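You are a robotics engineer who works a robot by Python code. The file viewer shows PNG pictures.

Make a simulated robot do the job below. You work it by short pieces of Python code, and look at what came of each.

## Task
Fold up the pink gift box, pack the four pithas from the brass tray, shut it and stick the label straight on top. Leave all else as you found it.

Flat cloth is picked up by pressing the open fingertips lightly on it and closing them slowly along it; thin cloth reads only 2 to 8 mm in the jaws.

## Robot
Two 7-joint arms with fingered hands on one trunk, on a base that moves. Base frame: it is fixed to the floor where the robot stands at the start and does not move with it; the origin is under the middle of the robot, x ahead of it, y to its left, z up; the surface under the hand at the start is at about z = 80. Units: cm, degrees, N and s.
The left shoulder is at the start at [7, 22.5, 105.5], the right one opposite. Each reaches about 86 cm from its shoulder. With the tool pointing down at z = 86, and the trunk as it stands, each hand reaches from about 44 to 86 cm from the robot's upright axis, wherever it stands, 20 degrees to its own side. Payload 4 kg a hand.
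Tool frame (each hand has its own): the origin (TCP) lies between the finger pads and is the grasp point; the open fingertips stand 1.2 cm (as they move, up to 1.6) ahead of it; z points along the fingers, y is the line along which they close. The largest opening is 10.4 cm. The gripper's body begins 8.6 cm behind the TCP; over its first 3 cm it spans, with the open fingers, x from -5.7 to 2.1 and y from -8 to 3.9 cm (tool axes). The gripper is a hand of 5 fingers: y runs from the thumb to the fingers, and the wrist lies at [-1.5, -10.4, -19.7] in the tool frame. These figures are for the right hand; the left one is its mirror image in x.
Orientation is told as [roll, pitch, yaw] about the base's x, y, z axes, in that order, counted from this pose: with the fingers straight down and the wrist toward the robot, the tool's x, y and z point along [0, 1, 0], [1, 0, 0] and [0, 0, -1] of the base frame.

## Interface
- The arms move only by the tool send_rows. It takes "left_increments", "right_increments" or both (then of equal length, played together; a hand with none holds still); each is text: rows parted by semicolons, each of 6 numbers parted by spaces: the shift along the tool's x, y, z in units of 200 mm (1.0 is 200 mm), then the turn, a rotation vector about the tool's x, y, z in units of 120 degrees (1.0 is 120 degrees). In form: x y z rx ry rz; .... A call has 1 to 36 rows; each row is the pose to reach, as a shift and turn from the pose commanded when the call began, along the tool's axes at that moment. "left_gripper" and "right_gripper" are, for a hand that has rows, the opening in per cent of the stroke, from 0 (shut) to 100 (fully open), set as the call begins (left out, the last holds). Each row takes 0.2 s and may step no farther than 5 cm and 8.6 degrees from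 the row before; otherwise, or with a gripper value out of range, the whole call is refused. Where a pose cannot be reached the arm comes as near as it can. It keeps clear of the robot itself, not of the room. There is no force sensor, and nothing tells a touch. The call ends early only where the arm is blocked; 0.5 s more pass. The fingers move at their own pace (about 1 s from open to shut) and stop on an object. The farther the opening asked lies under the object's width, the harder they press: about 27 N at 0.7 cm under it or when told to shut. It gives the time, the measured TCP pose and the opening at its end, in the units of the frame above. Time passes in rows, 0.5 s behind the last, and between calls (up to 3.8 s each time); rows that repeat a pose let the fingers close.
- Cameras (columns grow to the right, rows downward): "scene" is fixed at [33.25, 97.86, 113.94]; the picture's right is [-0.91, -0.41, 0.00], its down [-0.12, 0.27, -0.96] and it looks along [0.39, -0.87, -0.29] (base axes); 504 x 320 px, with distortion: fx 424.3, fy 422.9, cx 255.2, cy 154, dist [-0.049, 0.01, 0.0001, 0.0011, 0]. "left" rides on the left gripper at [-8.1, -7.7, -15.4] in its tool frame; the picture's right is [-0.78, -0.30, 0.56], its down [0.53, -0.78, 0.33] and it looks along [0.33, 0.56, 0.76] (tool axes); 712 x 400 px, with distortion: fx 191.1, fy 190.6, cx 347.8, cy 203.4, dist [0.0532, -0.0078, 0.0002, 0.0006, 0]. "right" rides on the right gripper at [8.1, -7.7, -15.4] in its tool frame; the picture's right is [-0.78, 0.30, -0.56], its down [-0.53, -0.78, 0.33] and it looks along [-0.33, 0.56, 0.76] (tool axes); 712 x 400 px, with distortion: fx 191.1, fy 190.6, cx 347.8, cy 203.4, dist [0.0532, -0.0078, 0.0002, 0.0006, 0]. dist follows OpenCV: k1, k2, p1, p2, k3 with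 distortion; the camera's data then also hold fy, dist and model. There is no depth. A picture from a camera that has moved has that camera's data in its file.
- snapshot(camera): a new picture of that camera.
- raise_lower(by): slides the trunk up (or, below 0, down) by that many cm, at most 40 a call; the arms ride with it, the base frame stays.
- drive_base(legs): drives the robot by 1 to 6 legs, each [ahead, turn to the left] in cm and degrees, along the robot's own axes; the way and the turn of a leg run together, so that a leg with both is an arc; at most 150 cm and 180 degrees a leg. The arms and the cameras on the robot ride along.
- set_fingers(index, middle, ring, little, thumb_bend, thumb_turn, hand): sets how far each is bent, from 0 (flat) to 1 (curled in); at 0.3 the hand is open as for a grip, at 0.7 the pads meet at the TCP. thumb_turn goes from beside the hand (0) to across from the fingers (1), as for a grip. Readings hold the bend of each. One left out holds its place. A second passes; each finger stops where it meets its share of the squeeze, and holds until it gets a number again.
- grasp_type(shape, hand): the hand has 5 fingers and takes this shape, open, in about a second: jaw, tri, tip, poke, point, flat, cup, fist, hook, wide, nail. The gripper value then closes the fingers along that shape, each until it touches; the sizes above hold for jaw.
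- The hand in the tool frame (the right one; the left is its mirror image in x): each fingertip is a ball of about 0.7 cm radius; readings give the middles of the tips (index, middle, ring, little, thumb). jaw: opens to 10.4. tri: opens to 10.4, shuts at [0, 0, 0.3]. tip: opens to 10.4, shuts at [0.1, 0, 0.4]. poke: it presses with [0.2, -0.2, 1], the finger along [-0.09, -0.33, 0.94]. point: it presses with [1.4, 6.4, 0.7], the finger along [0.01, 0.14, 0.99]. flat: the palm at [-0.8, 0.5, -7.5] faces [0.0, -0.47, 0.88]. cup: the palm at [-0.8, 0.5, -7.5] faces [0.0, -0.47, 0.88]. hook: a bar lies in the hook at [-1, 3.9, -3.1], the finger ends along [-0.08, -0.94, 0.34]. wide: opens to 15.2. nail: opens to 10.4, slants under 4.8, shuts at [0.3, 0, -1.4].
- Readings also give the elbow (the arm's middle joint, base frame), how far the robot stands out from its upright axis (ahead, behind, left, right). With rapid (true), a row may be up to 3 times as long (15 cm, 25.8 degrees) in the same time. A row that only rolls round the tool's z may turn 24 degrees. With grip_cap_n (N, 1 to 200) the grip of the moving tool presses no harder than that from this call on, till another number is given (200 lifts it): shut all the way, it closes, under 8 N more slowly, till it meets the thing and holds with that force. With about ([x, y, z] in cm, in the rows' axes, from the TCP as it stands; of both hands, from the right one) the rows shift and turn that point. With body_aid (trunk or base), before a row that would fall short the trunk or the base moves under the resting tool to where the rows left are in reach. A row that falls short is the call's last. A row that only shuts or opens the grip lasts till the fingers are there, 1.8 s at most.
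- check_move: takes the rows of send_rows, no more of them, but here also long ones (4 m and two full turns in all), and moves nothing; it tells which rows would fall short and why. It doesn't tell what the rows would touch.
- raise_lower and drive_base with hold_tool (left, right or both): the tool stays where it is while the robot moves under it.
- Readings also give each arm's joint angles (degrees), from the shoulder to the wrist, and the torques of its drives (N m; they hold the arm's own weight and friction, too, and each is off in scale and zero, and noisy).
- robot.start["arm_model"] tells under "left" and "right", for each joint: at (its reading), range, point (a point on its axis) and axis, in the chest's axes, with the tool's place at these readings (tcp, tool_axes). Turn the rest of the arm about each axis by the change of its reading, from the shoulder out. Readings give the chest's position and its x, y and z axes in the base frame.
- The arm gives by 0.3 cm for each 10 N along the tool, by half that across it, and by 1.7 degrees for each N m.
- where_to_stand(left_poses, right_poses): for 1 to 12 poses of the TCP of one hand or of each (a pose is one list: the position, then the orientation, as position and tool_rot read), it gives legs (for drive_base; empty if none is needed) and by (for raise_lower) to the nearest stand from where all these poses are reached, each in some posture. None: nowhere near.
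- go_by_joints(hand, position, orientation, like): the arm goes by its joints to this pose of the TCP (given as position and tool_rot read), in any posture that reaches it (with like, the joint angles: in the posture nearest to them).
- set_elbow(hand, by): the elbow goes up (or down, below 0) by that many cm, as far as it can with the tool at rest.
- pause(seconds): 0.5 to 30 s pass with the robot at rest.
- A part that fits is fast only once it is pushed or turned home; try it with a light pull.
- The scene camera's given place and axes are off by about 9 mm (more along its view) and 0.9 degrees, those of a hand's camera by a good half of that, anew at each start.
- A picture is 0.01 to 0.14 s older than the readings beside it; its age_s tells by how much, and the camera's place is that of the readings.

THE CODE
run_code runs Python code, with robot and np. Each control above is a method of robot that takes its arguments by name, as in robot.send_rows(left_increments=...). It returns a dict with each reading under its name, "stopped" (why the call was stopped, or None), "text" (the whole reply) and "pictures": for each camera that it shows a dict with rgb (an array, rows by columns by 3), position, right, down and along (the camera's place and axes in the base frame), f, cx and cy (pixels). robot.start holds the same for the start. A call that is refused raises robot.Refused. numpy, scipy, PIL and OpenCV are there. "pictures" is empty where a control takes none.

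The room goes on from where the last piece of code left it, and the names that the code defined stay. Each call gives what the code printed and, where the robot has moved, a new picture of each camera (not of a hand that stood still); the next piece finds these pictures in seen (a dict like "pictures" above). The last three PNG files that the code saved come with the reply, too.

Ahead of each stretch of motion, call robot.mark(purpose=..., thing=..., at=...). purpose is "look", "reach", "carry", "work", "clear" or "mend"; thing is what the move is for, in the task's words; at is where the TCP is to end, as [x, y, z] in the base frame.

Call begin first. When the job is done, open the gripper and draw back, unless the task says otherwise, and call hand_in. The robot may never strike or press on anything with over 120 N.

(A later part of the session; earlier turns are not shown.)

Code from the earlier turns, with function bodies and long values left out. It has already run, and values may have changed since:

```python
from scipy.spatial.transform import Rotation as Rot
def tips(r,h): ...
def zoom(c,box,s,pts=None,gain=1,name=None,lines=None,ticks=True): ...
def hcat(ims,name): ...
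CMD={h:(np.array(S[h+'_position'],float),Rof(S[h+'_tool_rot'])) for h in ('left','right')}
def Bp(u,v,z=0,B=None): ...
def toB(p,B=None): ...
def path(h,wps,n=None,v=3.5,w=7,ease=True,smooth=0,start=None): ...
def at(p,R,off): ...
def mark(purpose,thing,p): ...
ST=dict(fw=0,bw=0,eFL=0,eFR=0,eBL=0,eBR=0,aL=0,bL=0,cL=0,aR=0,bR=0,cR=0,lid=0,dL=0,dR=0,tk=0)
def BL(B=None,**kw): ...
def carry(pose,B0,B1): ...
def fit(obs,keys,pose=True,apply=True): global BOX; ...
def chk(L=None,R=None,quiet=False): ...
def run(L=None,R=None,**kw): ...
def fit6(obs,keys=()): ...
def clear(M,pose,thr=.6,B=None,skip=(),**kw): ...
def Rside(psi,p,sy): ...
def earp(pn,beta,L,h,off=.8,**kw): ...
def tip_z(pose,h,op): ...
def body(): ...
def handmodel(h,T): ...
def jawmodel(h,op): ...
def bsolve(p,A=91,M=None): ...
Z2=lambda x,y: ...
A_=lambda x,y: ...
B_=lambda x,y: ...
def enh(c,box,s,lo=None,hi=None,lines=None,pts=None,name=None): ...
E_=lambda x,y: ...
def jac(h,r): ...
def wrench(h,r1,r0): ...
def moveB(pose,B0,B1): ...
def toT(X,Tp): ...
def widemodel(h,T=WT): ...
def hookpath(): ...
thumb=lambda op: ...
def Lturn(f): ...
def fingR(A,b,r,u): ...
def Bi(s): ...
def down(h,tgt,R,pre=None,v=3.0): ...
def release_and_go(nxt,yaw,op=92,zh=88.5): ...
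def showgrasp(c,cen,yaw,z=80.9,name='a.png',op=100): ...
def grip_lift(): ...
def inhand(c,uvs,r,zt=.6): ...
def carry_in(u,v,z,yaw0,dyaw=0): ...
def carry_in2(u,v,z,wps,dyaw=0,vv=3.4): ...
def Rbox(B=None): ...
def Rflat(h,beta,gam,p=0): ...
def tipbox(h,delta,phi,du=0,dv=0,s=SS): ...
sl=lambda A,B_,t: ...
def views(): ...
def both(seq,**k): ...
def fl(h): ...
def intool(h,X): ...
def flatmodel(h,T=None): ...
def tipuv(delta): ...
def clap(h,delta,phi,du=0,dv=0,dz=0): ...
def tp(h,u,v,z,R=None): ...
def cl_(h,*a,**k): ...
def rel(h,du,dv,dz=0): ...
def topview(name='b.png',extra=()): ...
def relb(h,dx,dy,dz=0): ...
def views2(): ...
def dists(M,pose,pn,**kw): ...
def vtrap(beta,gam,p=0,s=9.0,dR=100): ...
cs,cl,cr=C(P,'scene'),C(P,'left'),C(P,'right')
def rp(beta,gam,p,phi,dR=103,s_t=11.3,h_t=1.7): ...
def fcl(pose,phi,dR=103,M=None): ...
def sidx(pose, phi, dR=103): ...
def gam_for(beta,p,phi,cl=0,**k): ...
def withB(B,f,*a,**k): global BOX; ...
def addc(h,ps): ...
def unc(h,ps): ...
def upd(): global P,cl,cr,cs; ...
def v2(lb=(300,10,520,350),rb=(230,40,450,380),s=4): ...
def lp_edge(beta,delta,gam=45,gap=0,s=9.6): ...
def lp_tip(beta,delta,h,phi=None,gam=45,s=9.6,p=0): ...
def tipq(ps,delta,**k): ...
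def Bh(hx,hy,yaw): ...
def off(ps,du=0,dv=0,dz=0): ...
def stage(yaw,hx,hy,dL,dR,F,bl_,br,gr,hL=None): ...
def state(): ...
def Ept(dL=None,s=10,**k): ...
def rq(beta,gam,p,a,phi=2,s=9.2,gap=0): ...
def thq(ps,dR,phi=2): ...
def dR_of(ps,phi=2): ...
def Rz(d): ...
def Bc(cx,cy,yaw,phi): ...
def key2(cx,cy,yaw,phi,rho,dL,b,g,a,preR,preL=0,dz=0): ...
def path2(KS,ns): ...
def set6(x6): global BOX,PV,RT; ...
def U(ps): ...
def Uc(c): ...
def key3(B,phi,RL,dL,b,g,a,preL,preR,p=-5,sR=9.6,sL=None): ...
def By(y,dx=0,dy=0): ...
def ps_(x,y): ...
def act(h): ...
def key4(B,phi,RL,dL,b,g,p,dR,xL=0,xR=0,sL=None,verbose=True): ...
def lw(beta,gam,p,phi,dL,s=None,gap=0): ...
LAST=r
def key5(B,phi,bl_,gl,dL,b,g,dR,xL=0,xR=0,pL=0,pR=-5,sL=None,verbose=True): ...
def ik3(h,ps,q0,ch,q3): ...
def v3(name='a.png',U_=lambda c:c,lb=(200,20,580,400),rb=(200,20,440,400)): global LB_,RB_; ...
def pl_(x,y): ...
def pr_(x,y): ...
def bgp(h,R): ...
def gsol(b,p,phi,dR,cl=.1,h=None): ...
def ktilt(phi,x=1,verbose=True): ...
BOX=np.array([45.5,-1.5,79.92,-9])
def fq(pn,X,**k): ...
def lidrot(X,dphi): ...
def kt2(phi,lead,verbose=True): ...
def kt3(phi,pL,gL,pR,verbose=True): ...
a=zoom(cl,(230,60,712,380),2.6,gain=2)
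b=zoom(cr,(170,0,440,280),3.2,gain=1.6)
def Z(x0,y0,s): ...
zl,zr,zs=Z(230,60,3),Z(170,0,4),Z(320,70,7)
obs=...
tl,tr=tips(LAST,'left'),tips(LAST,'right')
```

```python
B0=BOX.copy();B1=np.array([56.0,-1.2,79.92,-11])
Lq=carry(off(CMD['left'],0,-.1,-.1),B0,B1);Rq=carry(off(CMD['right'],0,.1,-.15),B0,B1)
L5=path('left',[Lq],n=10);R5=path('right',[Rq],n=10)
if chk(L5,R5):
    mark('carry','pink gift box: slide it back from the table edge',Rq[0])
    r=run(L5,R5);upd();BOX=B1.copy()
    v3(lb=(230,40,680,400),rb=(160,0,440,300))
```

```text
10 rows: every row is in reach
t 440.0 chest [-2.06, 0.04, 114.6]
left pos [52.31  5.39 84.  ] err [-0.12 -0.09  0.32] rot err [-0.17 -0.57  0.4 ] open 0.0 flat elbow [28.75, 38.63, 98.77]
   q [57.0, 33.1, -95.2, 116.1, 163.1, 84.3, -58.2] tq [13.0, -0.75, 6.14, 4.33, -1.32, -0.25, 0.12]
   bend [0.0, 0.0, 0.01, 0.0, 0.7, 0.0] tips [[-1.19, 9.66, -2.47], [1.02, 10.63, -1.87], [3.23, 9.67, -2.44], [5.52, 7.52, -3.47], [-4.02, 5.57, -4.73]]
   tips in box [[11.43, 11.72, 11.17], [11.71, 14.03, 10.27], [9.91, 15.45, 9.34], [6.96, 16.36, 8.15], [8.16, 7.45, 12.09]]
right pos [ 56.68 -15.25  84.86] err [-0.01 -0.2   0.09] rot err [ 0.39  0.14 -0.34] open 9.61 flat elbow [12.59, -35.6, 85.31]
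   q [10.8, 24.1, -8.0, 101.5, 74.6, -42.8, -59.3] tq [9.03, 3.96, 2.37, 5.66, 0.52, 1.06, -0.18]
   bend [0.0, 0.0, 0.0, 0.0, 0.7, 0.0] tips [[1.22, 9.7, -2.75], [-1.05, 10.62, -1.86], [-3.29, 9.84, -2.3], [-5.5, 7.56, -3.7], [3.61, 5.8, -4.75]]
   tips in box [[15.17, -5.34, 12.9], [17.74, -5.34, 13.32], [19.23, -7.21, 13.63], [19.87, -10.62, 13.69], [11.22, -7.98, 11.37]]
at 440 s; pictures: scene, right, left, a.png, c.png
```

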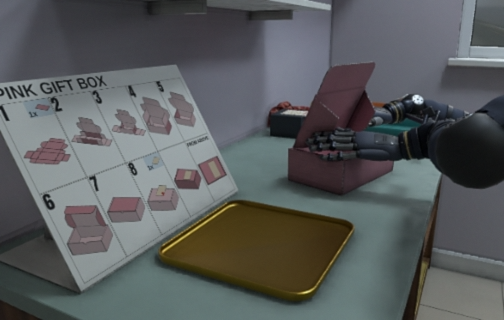

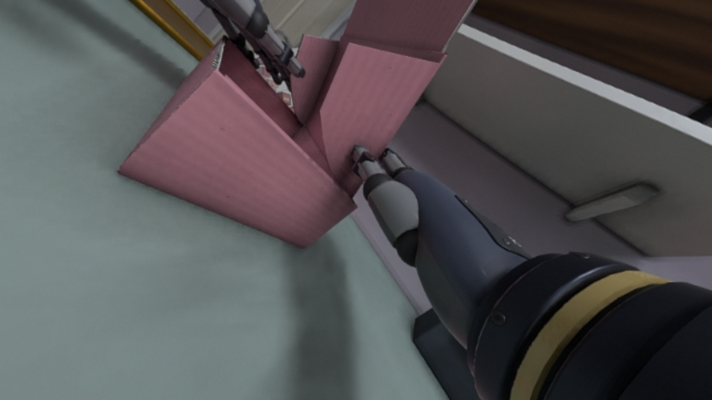

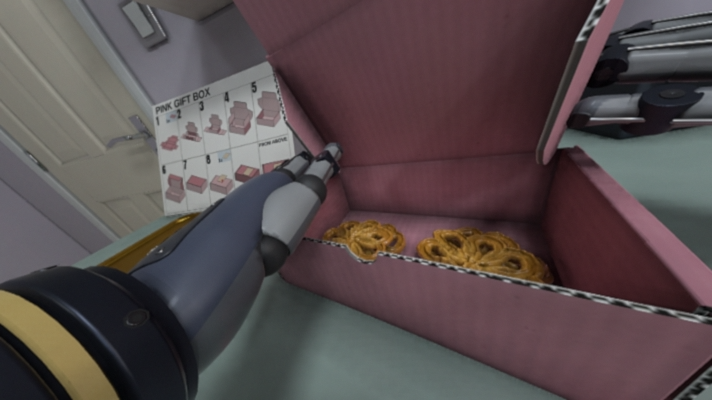

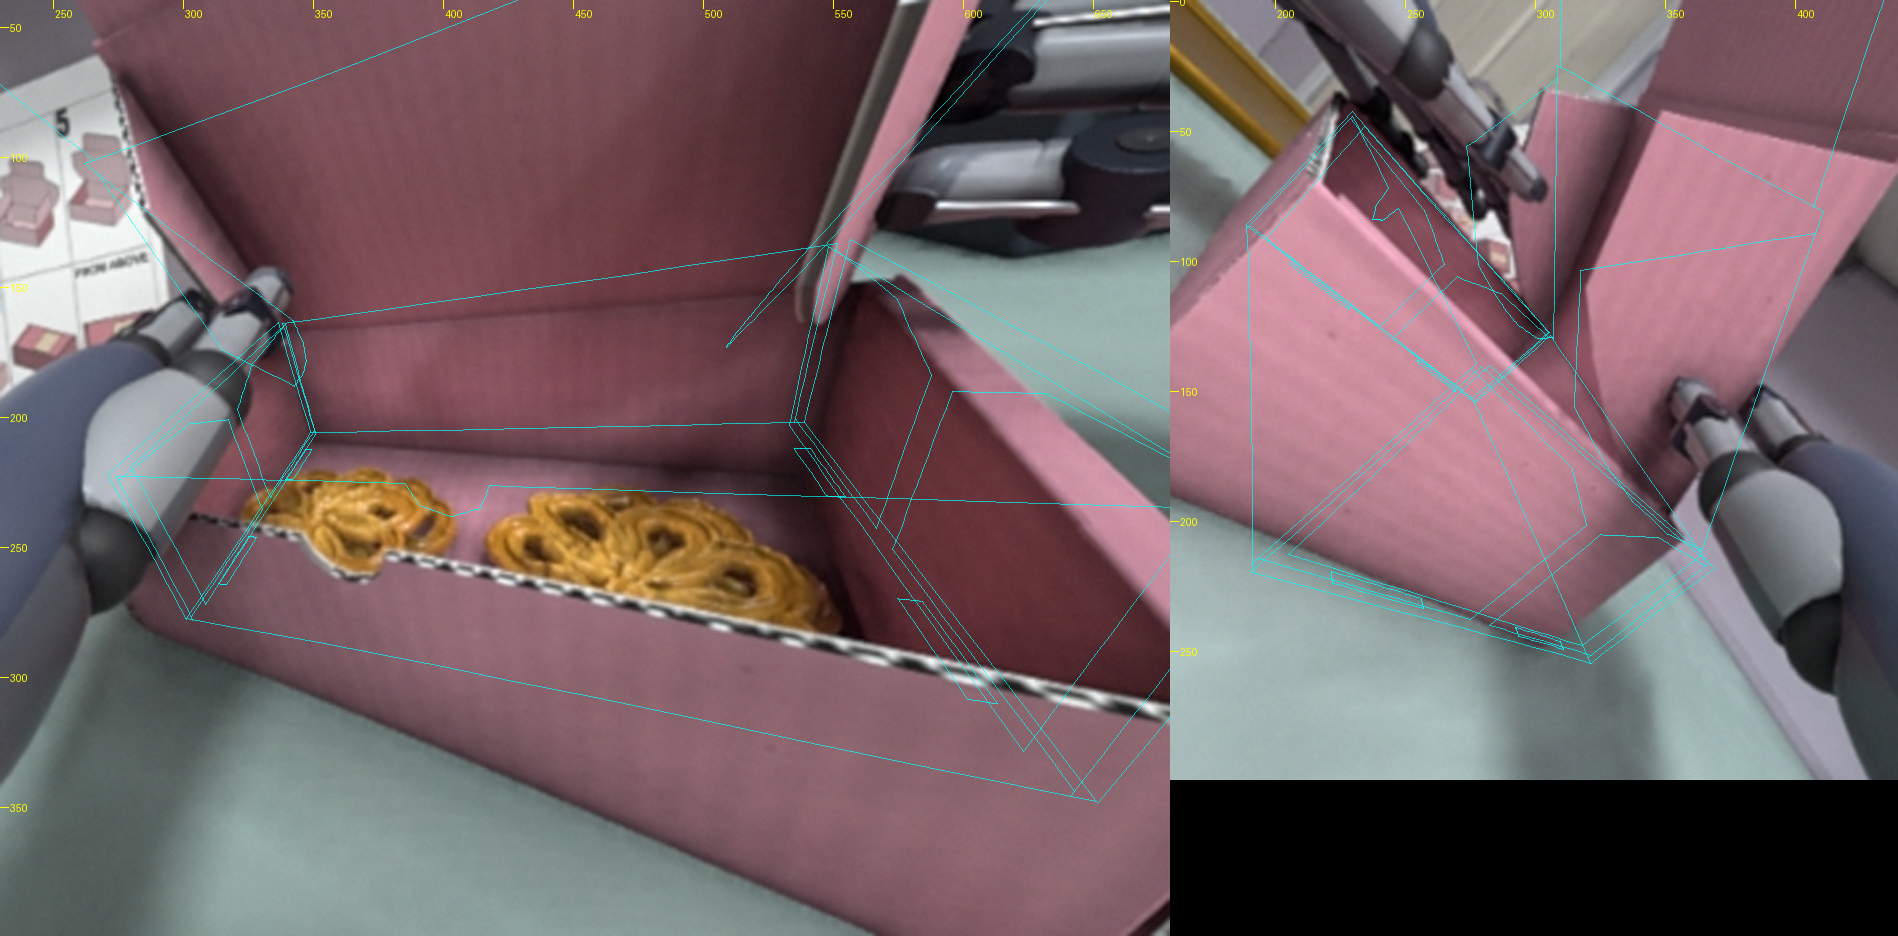

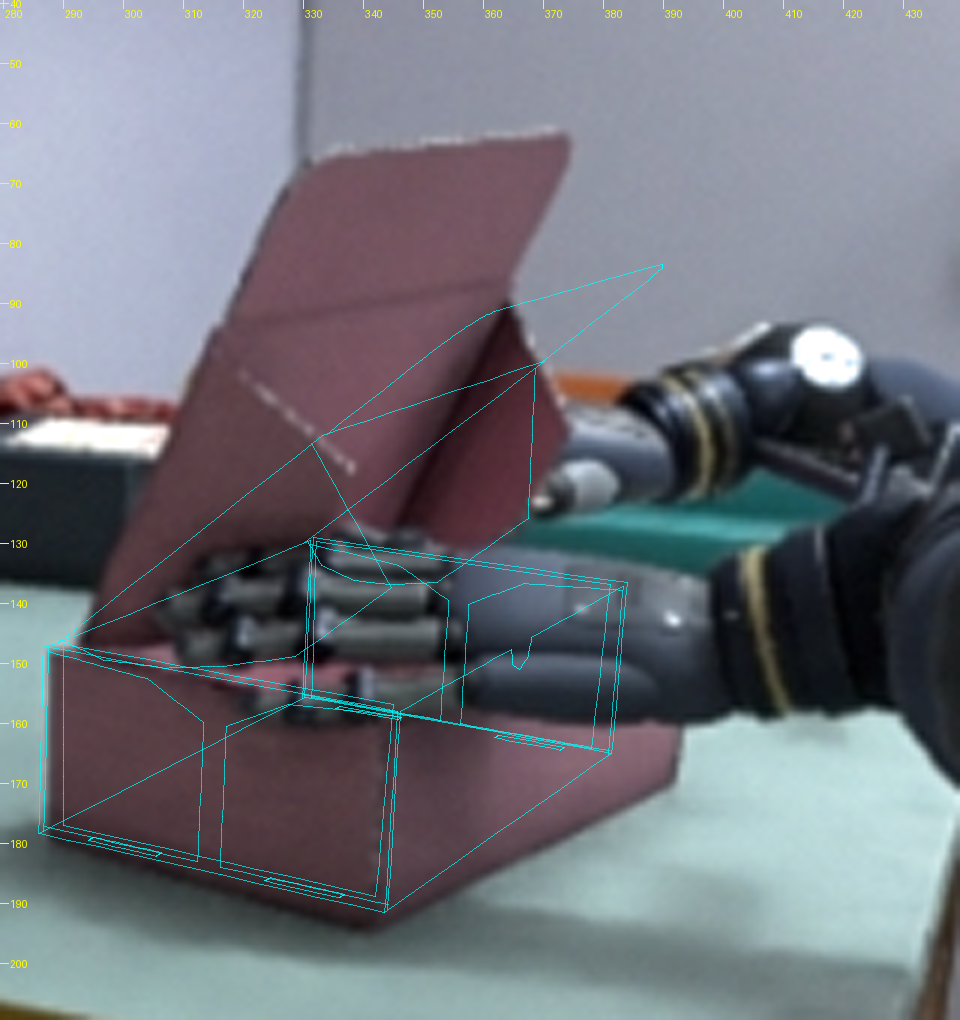

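```python
BOX=np.array([53.5,0,79.92,-22]);ST.update(lid=23)
obs=[(cl,'lid',(28.85,10.7),pl_(93,45)),(cl,'lid',(14.74,10.55),pl_(295,328)),(cl,'base',(-7.3,11.7,0),pl_(130,615)),(cl,'dL',(25.87,17.1),pl_(146,210)),(cl,'base',(7.1,10.75,.15),pl_(315,445)),(cl,'owR',(7.25,-19.17,0),pl_(905,277)),
(cr,'base',(-7.3,-11.7,0),(118.5,171)),(cr,'owR',(-7.25,-19.17,0),pr_(1320,185)),(cr,'base',(7.3,-11.7,0),pr_(1555,645)),(cr,'owR',(7.25,-19.17,0),pr_(1685,540)),(cr,'lid',(28.85,-10.7),(446.5,55.5)),(cr,'dR',(25.87,-17.1),pr_(1662,112)),(cr,'dL',(25.87,17.1),pr_(1548,90)),
(cs,'base',(-7.3,11.7,0),ps_(372,932)),(cs,'base',(7.3,11.7,0),ps_(50,838)),(cs,'base',(-7.3,-11.7,0),ps_(675,780)),(cs,'lid',(28.85,10.7),ps_(213,327)),(cs,'dL',(25.87,17.1),ps_(355,472)),(cs,'dR',(25.87,-17.1),ps_(568,425))]
fit(obs,['lid','dR','dL']);fit6(obs,['lid','dR','dL']);state()
def cont():
    tl,tr=tips(LAST,'left'),tips(LAST,'right')
    print('L idx tip on flap',fq('dL',tl[0]),'on lid',fq('lid',tl[0]),'R thumb on flap',fq('dR',tr[4]),'R idx on lid',fq('lid',tr[0]))
    print(np.round(bgp('left',CMD['left'][1]),1),np.round(bgp('right',CMD['right'][1]),1))
cont();topview();v3(lb=(230,0,712,400),rb=(110,0,460,300)) if False else None
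zoom(cl,(230,0,712,400),3,gain=1.6,lines=BL(),name='l.png');zoom(cr,(100,0,480,280),4,gain=1.4,lines=BL(),name='r.png')
```

```text
box [ 54.26   0.28  79.92 -18.58] {'lid': 25.1, 'dR': 108.9, 'dL': 120.4} res [1.4, 2.6, 6.0, 0.7, 2.5, 3.8, 5.6, 2.9, 5.6, 2.1, 1.2, 2.5, 2.5, 0.6, 0.5, 0.5, 0.6, 0.8, 1.2]
[ 54.26   0.21  80.03  -0.19   0.16 -18.51  25.6  110.43 120.42] [1.3 2.6 6.  0.8 2.9 4.9 3.1 0.9 4.4 1.4 0.9 2.3 2.4 0.1 0.3 0.3 0.5 0.6 0.8]
{'lit2-fw-': 0.4, 'lit1-fw+': 0.7, 'ring2-fw-': 1.1, 'palm-fw-': 0.7, 'lit-eFL-': 1.0, 'lit2-eFL-': 0.4, 'lit1-eFL-': 0.6, 'idx-dL-': -0.4, 'idx1-dL-': -0.3, 'idx2-dL-': 0.2, 'lit-owL-': 0.6, 'lit2-owL+': 0.3, 'lit1-owL-': 0.4, 'ring-owL-': 1.2, 'ring-topL-': 1.2, 'palm-topL-': 1.1, 'lit-topL-': 0.6, 'lit2-topL-': 0.3, 'lit1-topL-': 0.3, 'lit2-iwL+': 0.5, 'lit1-iwL+': 0.7} [[1.75, 9.04, 11.17], [1.84, 11.35, 10.27], [-0.07, 12.62, 9.34], [-3.08, 13.29, 8.15], [-1.16, 4.51, 12.09]]
{'idx-lid-': 0.3, 'idx1-lid-': -0.1, 'idx2-lid-': 0.2, 'idx-dR+': 0.8, 'idx1-dR+': -0.1, 'th-dR-': -0.1, 'idx2-dR-': 0.2} [[6.87, -7.66, 12.9], [9.44, -7.45, 13.32], [11.08, -9.2, 13.63], [11.99, -12.54, 13.69], [3.15, -10.62, 11.37]]
L idx tip on flap [ 5.58  3.72 -0.33] on lid [ 5.58 -1.51  3.53] R thumb on flap [ 5.16  1.94 -0.63] R idx on lid [ 4.96 -2.89 -1.84]
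[-28.5  66.   -3. ] [ 68.  103.1 -12. ]
at 440 s; pictures: b.png, l.png, r.png
```

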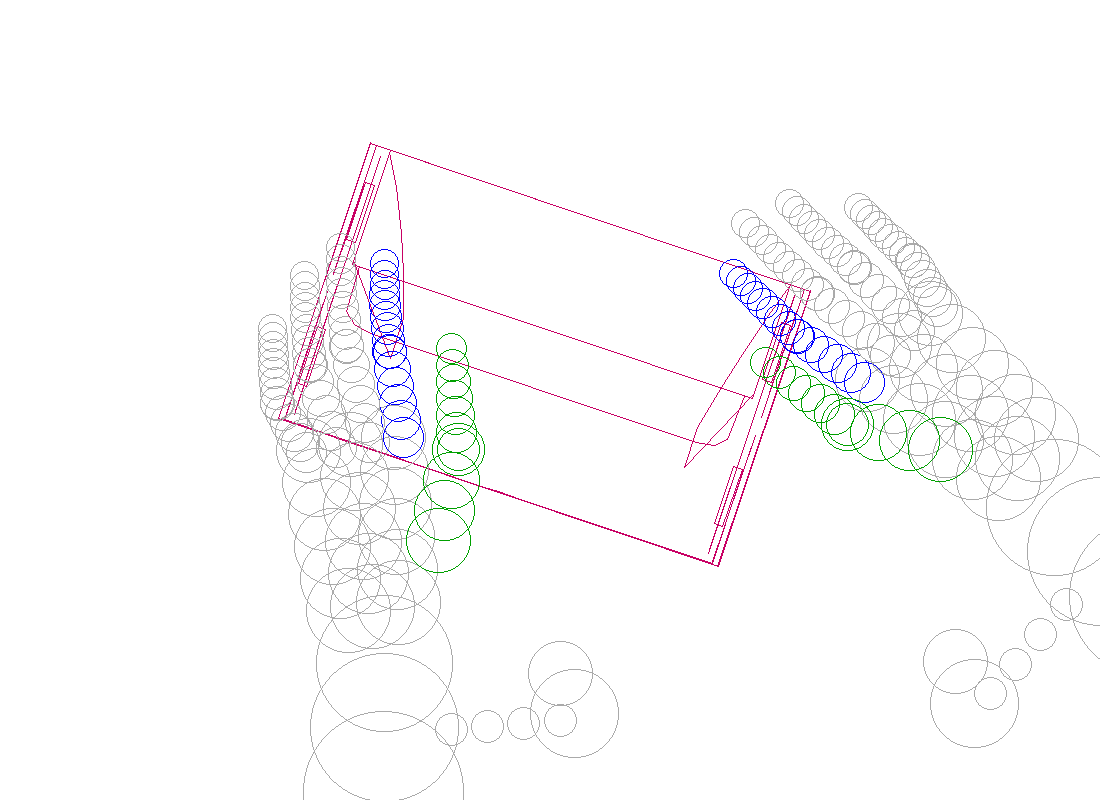

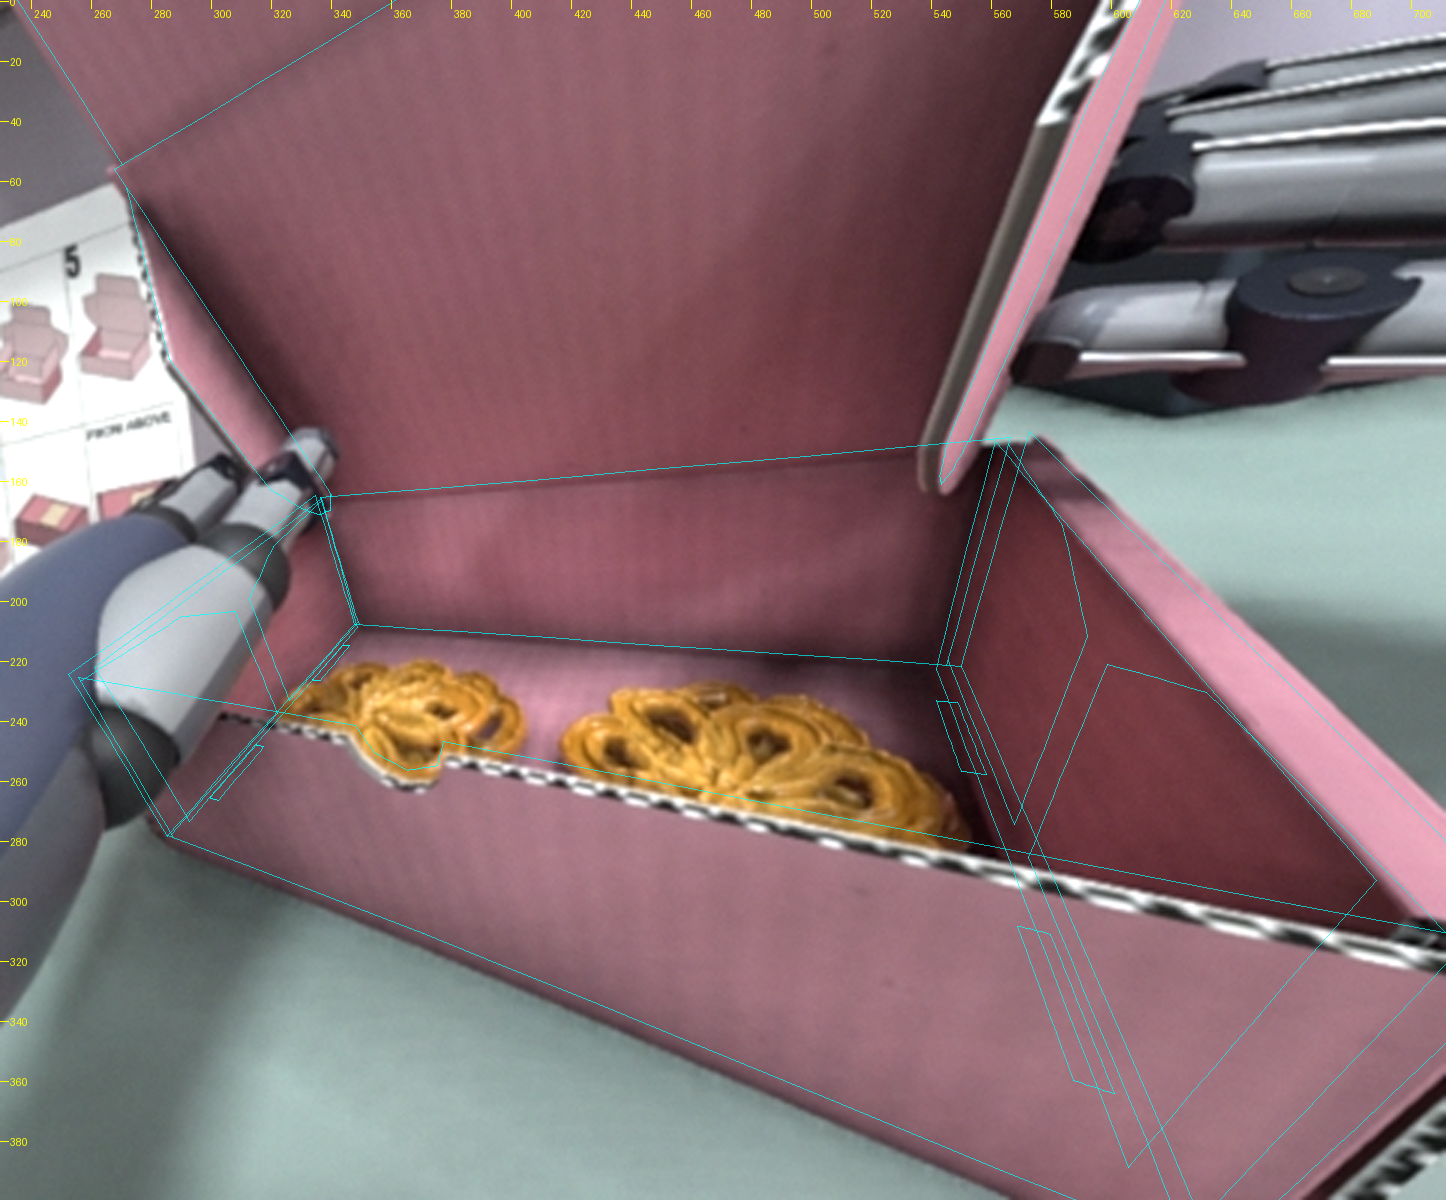

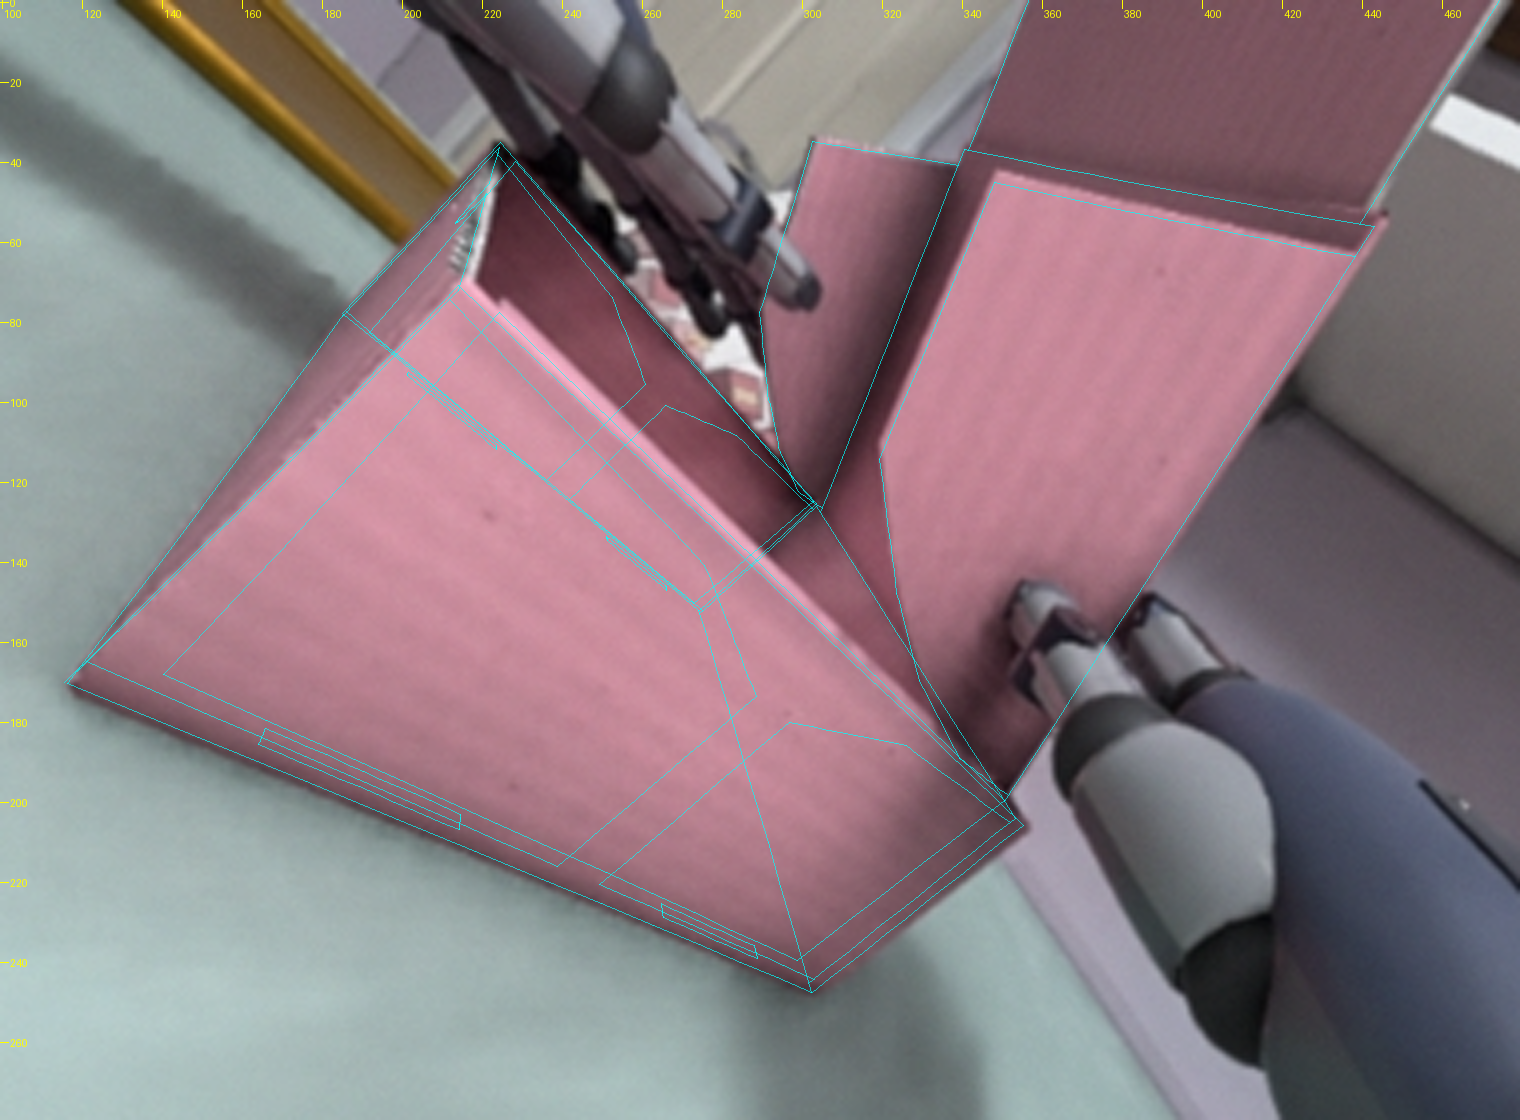

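```python
B0=BOX.copy();phi0=ST['lid']
THd=np.array([3.8,5.72,-4.74]);TRi=np.array([1.15,9.7,-2.55])
FRd=flatmodel('right',np.array([TRi,[-1.05,10.62,-1.86],[-3.29,9.84,-2.3],[-5.5,7.56,-3.7],THd]));FR_=FRd
aR=act('right')[0]+act('right')[1]@THd
def prof(ps,phi=None):
    k={} if phi is None else {'lid':phi}
    d,sg,q=dists(FRd,ps,'lid',**k);o={}
    for nm in('idx','idx1','idx2','mid','mid1','palm'):
        m=np.where(FRd['n']==nm)[0];i=m[d[m].argmin()];o[nm]=round(float(d[i]),2)
    it=np.where(FRd['n']=='idx')[0][0]
    return o,'tip',round(float(d[it]),2),np.round(q[it]-[14.74,0,0],1).tolist()
print(prof(act('right')))
for b in (80,86,92):
  for g in (100,110,120):
    for p in (-12,-2):
        ps=at(aR,Rflat('right',b,g,p),THd);print(b,g,p,prof(ps),{k:v for k,v in clear(FRd,ps,2.5).items() if 'table' in k},np.round(toB(ps[0]+ps[1]@[8.9,-9,-17.2]),0))
```

```text
({'idx': 0.43, 'idx1': -0.1, 'idx2': 0.19, 'mid': 2.76, 'mid1': 2.03, 'palm': 3.56}, 'tip', 1.22, [4.8, -7.6, -1.9])
80 100 -12 ({'idx': 0.15, 'idx1': -0.24, 'idx2': -0.15, 'mid': 2.43, 'mid1': 1.89, 'palm': 3.12}, 'tip', 0.51, [5.0, -6.8, -1.2]) {} [ -6. -28.  10.]
80 100 -2 ({'idx': 0.01, 'idx1': -0.26, 'idx2': -0.29, 'mid': 2.24, 'mid1': 1.87, 'palm': 2.92}, 'tip', 0.21, [4.2, -6.6, -0.9]) {} [ -6. -28.  14.]
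80 110 -12 ({'idx': 0.09, 'idx1': -0.36, 'idx2': -0.21, 'mid': 2.43, 'mid1': 1.82, 'palm': 3.16}, 'tip', 0.59, [5.4, -6.8, -1.3]) {} [ -6. -28.   9.]
80 110 -2 ({'idx': -0.03, 'idx1': -0.39, 'idx2': -0.42, 'mid': 2.27, 'mid1': 1.81, 'palm': 2.87}, 'tip', 0.3, [4.7, -6.6, -1.0]) {} [ -6. -28.  13.]
80 120 -12 ({'idx': -0.05, 'idx1': -0.56, 'idx2': -0.3, 'mid': 2.29, 'mid1': 1.61, 'palm': 3.18}, 'tip', 0.58, [5.9, -6.9, -1.3]) {} [ -7. -28.   8.]
80 120 -2 ({'idx': -0.16, 'idx1': -0.59, 'idx2': -0.62, 'mid': 2.16, 'mid1': 1.61, 'palm': 2.8}, 'tip', 0.31, [5.2, -6.6, -1.0]) {} [ -7. -28.  12.]
86 100 -12 ({'idx': -0.03, 'idx1': -0.26, 'idx2': -0.27, 'mid': 2.19, 'mid1': 1.87, 'palm': 2.89}, 'tip', 0.14, [5.1, -6.4, -0.8]) {} [ -4. -29.  10.]
86 100 -2 ({'idx': -0.19, 'idx1': -0.31, 'idx2': -0.34, 'mid': 1.97, 'mid1': 1.85, 'palm': 2.72}, 'tip', -0.18, [4.4, -6.3, -0.5]) {} [ -4. -29.  14.]
86 110 -12 ({'idx': -0.09, 'idx1': -0.37, 'idx2': -0.35, 'mid': 2.21, 'mid1': 1.8, 'palm': 2.95}, 'tip', 0.21, [5.6, -6.5, -0.9]) {} [ -4. -29.   9.]
86 110 -2 ({'idx': -0.24, 'idx1': -0.44, 'idx2': -0.47, 'mid': 2.01, 'mid1': 1.79, 'palm': 2.69}, 'tip', -0.1, [4.9, -6.3, -0.6]) {} [ -4. -29.  13.]
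86 120 -12 ({'idx': -0.23, 'idx1': -0.57, 'idx2': -0.45, 'mid': 2.08, 'mid1': 1.58, 'palm': 3.0}, 'tip', 0.21, [6.0, -6.6, -0.9]) {} [ -5. -29.   8.]
86 120 -2 ({'idx': -0.37, 'idx1': -0.65, 'idx2': -0.68, 'mid': 1.89, 'mid1': 1.59, 'palm': 2.65}, 'tip', -0.09, [5.3, -6.3, -0.6]) {} [ -5. -29.  12.]
92 100 -12 ({'idx': -0.27, 'idx1': -0.31, 'idx2': -0.34, 'mid': 1.87, 'mid1': 1.84, 'palm': 2.65}, 'tip', -0.27, [5.3, -6.1, -0.4]) {} [ -2. -30.  10.]
92 100 -2 ({'idx': -0.61, 'idx1': -0.43, 'idx2': -0.36, 'mid': 1.45, 'mid1': 1.66, 'palm': 2.52}, 'tip', -0.61, [4.6, -6.0, -0.1]) {} [ -2. -30.  14.]
92 110 -12 ({'idx': -0.29, 'idx1': -0.41, 'idx2': -0.44, 'mid': 1.94, 'mid1': 1.78, 'palm': 2.74}, 'tip', -0.18, [5.8, -6.2, -0.5]) {} [ -3. -30.   9.]
92 110 -2 ({'idx': -0.52, 'idx1': -0.47, 'idx2': -0.48, 'mid': 1.64, 'mid1': 1.7, 'palm': 2.52}, 'tip', -0.52, [5.1, -6.0, -0.2]) {} [ -3. -30.  13.]
92 120 -12 ({'idx': -0.42, 'idx1': -0.59, 'idx2': -0.58, 'mid': 1.83, 'mid1': 1.57, 'palm': 2.81}, 'tip', -0.18, [6.2, -6.3, -0.5]) {} [ -3. -29.   8.]
92 120 -2 ({'idx': -0.6, 'idx1': -0.66, 'idx2': -0.69, 'mid': 1.58, 'mid1': 1.52, 'palm': 2.5}, 'tip', -0.51, [5.5, -6.0, -0.2]) {} [ -3. -30.  12.]
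at 440 s; pictures: none, as the robot has not moved
```

```python
cR=CMD['right'][0]+CMD['right'][1]@THd
R_a=Rflat('right',94,101,-11);Pa=at(cR,R_a,THd);Na=at(aR,R_a,THd);print(prof(Na))
TLi=np.array([-1.19,9.66,-2.47]);cL=CMD['left'][0]+CMD['left'][1]@TLi;aL=act('left')[0]+act('left')[1]@TLi
FLd=flatmodel('left',np.array([TLi,[1.02,10.63,-1.87],[3.23,9.67,-2.44],[5.5,7.5,-3.45],[-4.02,5.57,-4.73]]))
bl0=bgp('left',CMD['left'][1])
def lidR(d): return Rot.from_rotvec(Rbox()@np.array([0,-1.,0])*np.radians(d)).as_matrix()
def lidax(phi): 
    p=np.radians(phi);return Rbox()@np.array([-np.sin(p),0,np.cos(p)]),Rbox()@np.array([-np.cos(p),0,-np.sin(p)])
tipN=Na[0]+Na[1]@TRi
def kr(phi,ln,ls,fr=.7):
    R=lidR((phi-phi0)*fr)@R_a;x=lidrot(tipN,phi-phi0);sh,hh_=lidax(phi)
    N=at(x,R,TRi);print(phi,np.round(bgp('right',R)),prof(N,phi),{k:v for k,v in clear(FRd,N,1.5,lid=phi).items() if 'lid' not in k and 'dR' not in k and 'iw' not in k})
    return (N[0]+(cR-aR)+hh_*ln-sh*ls,R)
def kl(phi,g,p,out=0):
    R=Rflat('left',bl0[0],g,p);x=lidrot(aL,phi-phi0)+Rbox()@[0,out,0];N=at(x,R,TLi)
    print('  L',np.round(toB(x),1),{k:v for k,v in clear(FLd,N,1.,lid=phi).items() if 'iwL' not in k and 'eFL' not in k and 'top' not in k})
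    return (N[0]+(cL-aL),R)
Ka=(CMD['left'],Pa);Kb=(kl(30,72,0,.2),kr(30,.1,.25));Kc=(kl(36,79,2,.4),kr(36,.25,.35))
kr(48,.45,.35)
L6,R6=path2([Ka,Kb,Kc],[5,3,3]);chk(L6,R6)
```

```text
({'idx': -0.43, 'idx1': -0.33, 'idx2': -0.36, 'mid': 1.67, 'mid1': 1.79, 'palm': 2.57}, 'tip', -0.43, [5.4, -6.0, -0.3])
  L [ 1.5  9.2 10.7] {'idx-dL-': -0.3, 'idx1-dL-': -0.3, 'idx2-dL-': -0.3, 'lit2-owL-': 0.9}
30 [ 95. 104. -11.] ({'idx': -0.44, 'idx1': -0.33, 'idx2': -0.35, 'mid': 1.66, 'mid1': 1.79, 'palm': 2.57}, 'tip', -0.44, [5.4, -6.0, -0.3]) {}
  L [ 1.2  9.4 10.1] {'idx-dL-': -0.3, 'idx1-dL-': -0.5, 'idx2-dL-': -0.6}
36 [ 95. 109. -10.] ({'idx': -0.44, 'idx1': -0.32, 'idx2': -0.34, 'mid': 1.64, 'mid1': 1.78, 'palm': 2.56}, 'tip', -0.44, [5.4, -6.0, -0.3]) {}
48 [ 97. 117.  -9.] ({'idx': -0.44, 'idx1': -0.3, 'idx2': -0.32, 'mid': 1.6, 'mid1': 1.76, 'palm': 2.55}, 'tip', -0.44, [5.4, -6.0, -0.3]) {'th-eBR-': 1.2, 'th-owR-': 0.8, 'th-topR-': 0.8}
12 rows: every row is in reach
at 440 s; pictures: scene
```

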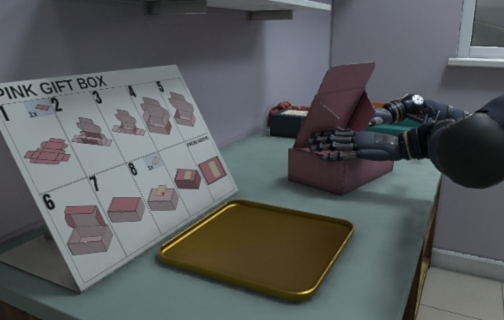

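```python
r0=LAST
mark('mend','lid of the pink gift box: press it down again with the dust flaps inside',R6[-1][0])
r=run(L6,R6);upd();ST['lid']=36
def v4(lb=(230,0,712,400),rb=(100,0,480,300),sb=(270,50,420,210)):
    global zl,zr,zs
    zoom(cl,lb,2.5,gain=1.6,lines=BL(),name='l.png');zoom(cr,rb,3,gain=1.4,lines=BL(),name='r.png');zoom(cs,sb,6,gain=1.5,lines=BL(),name='c.png')
    zl,zr,zs=Z(lb[0],lb[1],2.5),Z(rb[0],rb[1],3),Z(sb[0],sb[1],6)
v4()
```

```text
t 443.0 chest [-2.03, 0.04, 114.59]
left pos [51.    7.47 83.15] err [-0.16  0.01  0.15] rot err [-0.01 -0.21  0.21] open 0.0 flat elbow [24.04, 37.68, 92.43]
   q [39.0, 30.7, -71.8, 118.1, 163.9, 86.6, -89.3] tq [12.3, -0.3, 5.13, 5.09, -1.09, -0.35, 0.13]
   bend [0.02, 0.0, 0.01, 0.02, 0.7, 0.0] tips [[-1.16, 9.36, -2.26], [1.02, 10.63, -1.87], [3.23, 9.67, -2.44], [5.49, 7.3, -3.35], [-4.02, 5.57, -4.73]]
   tips in box [[1.03, 9.39, 9.54], [1.12, 11.93, 9.34], [-0.91, 13.3, 8.99], [-4.18, 13.98, 8.32], [-1.58, 4.84, 10.6]]
right pos [ 58.18 -13.4   84.36] err [-0.07 -0.09  0.2 ] rot err [ 0.59  0.53 -0.14] open 0.01 flat elbow [20.44, -35.41, 88.49]
   q [27.1, 23.8, -12.1, 78.4, 97.9, -66.7, -89.7] tq [10.7, 4.03, 1.66, 4.55, 0.57, -0.04, -0.29]
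   bend [0.0, 0.0, 0.0, 0.0, 0.32, 0.0] tips [[1.1, 9.82, -2.69], [-1.05, 10.62, -1.86], [-3.29, 9.84, -2.3], [-5.5, 7.56, -3.7], [3.62, 5.84, -4.67]]
   tips in box [[4.31, -5.99, 12.05], [6.36, -4.79, 12.59], [8.57, -5.61, 13.12], [10.87, -8.19, 13.43], [2.35, -10.38, 10.31]]
at 443 s; pictures: scene, right, left, l.png, r.png, c.png
```

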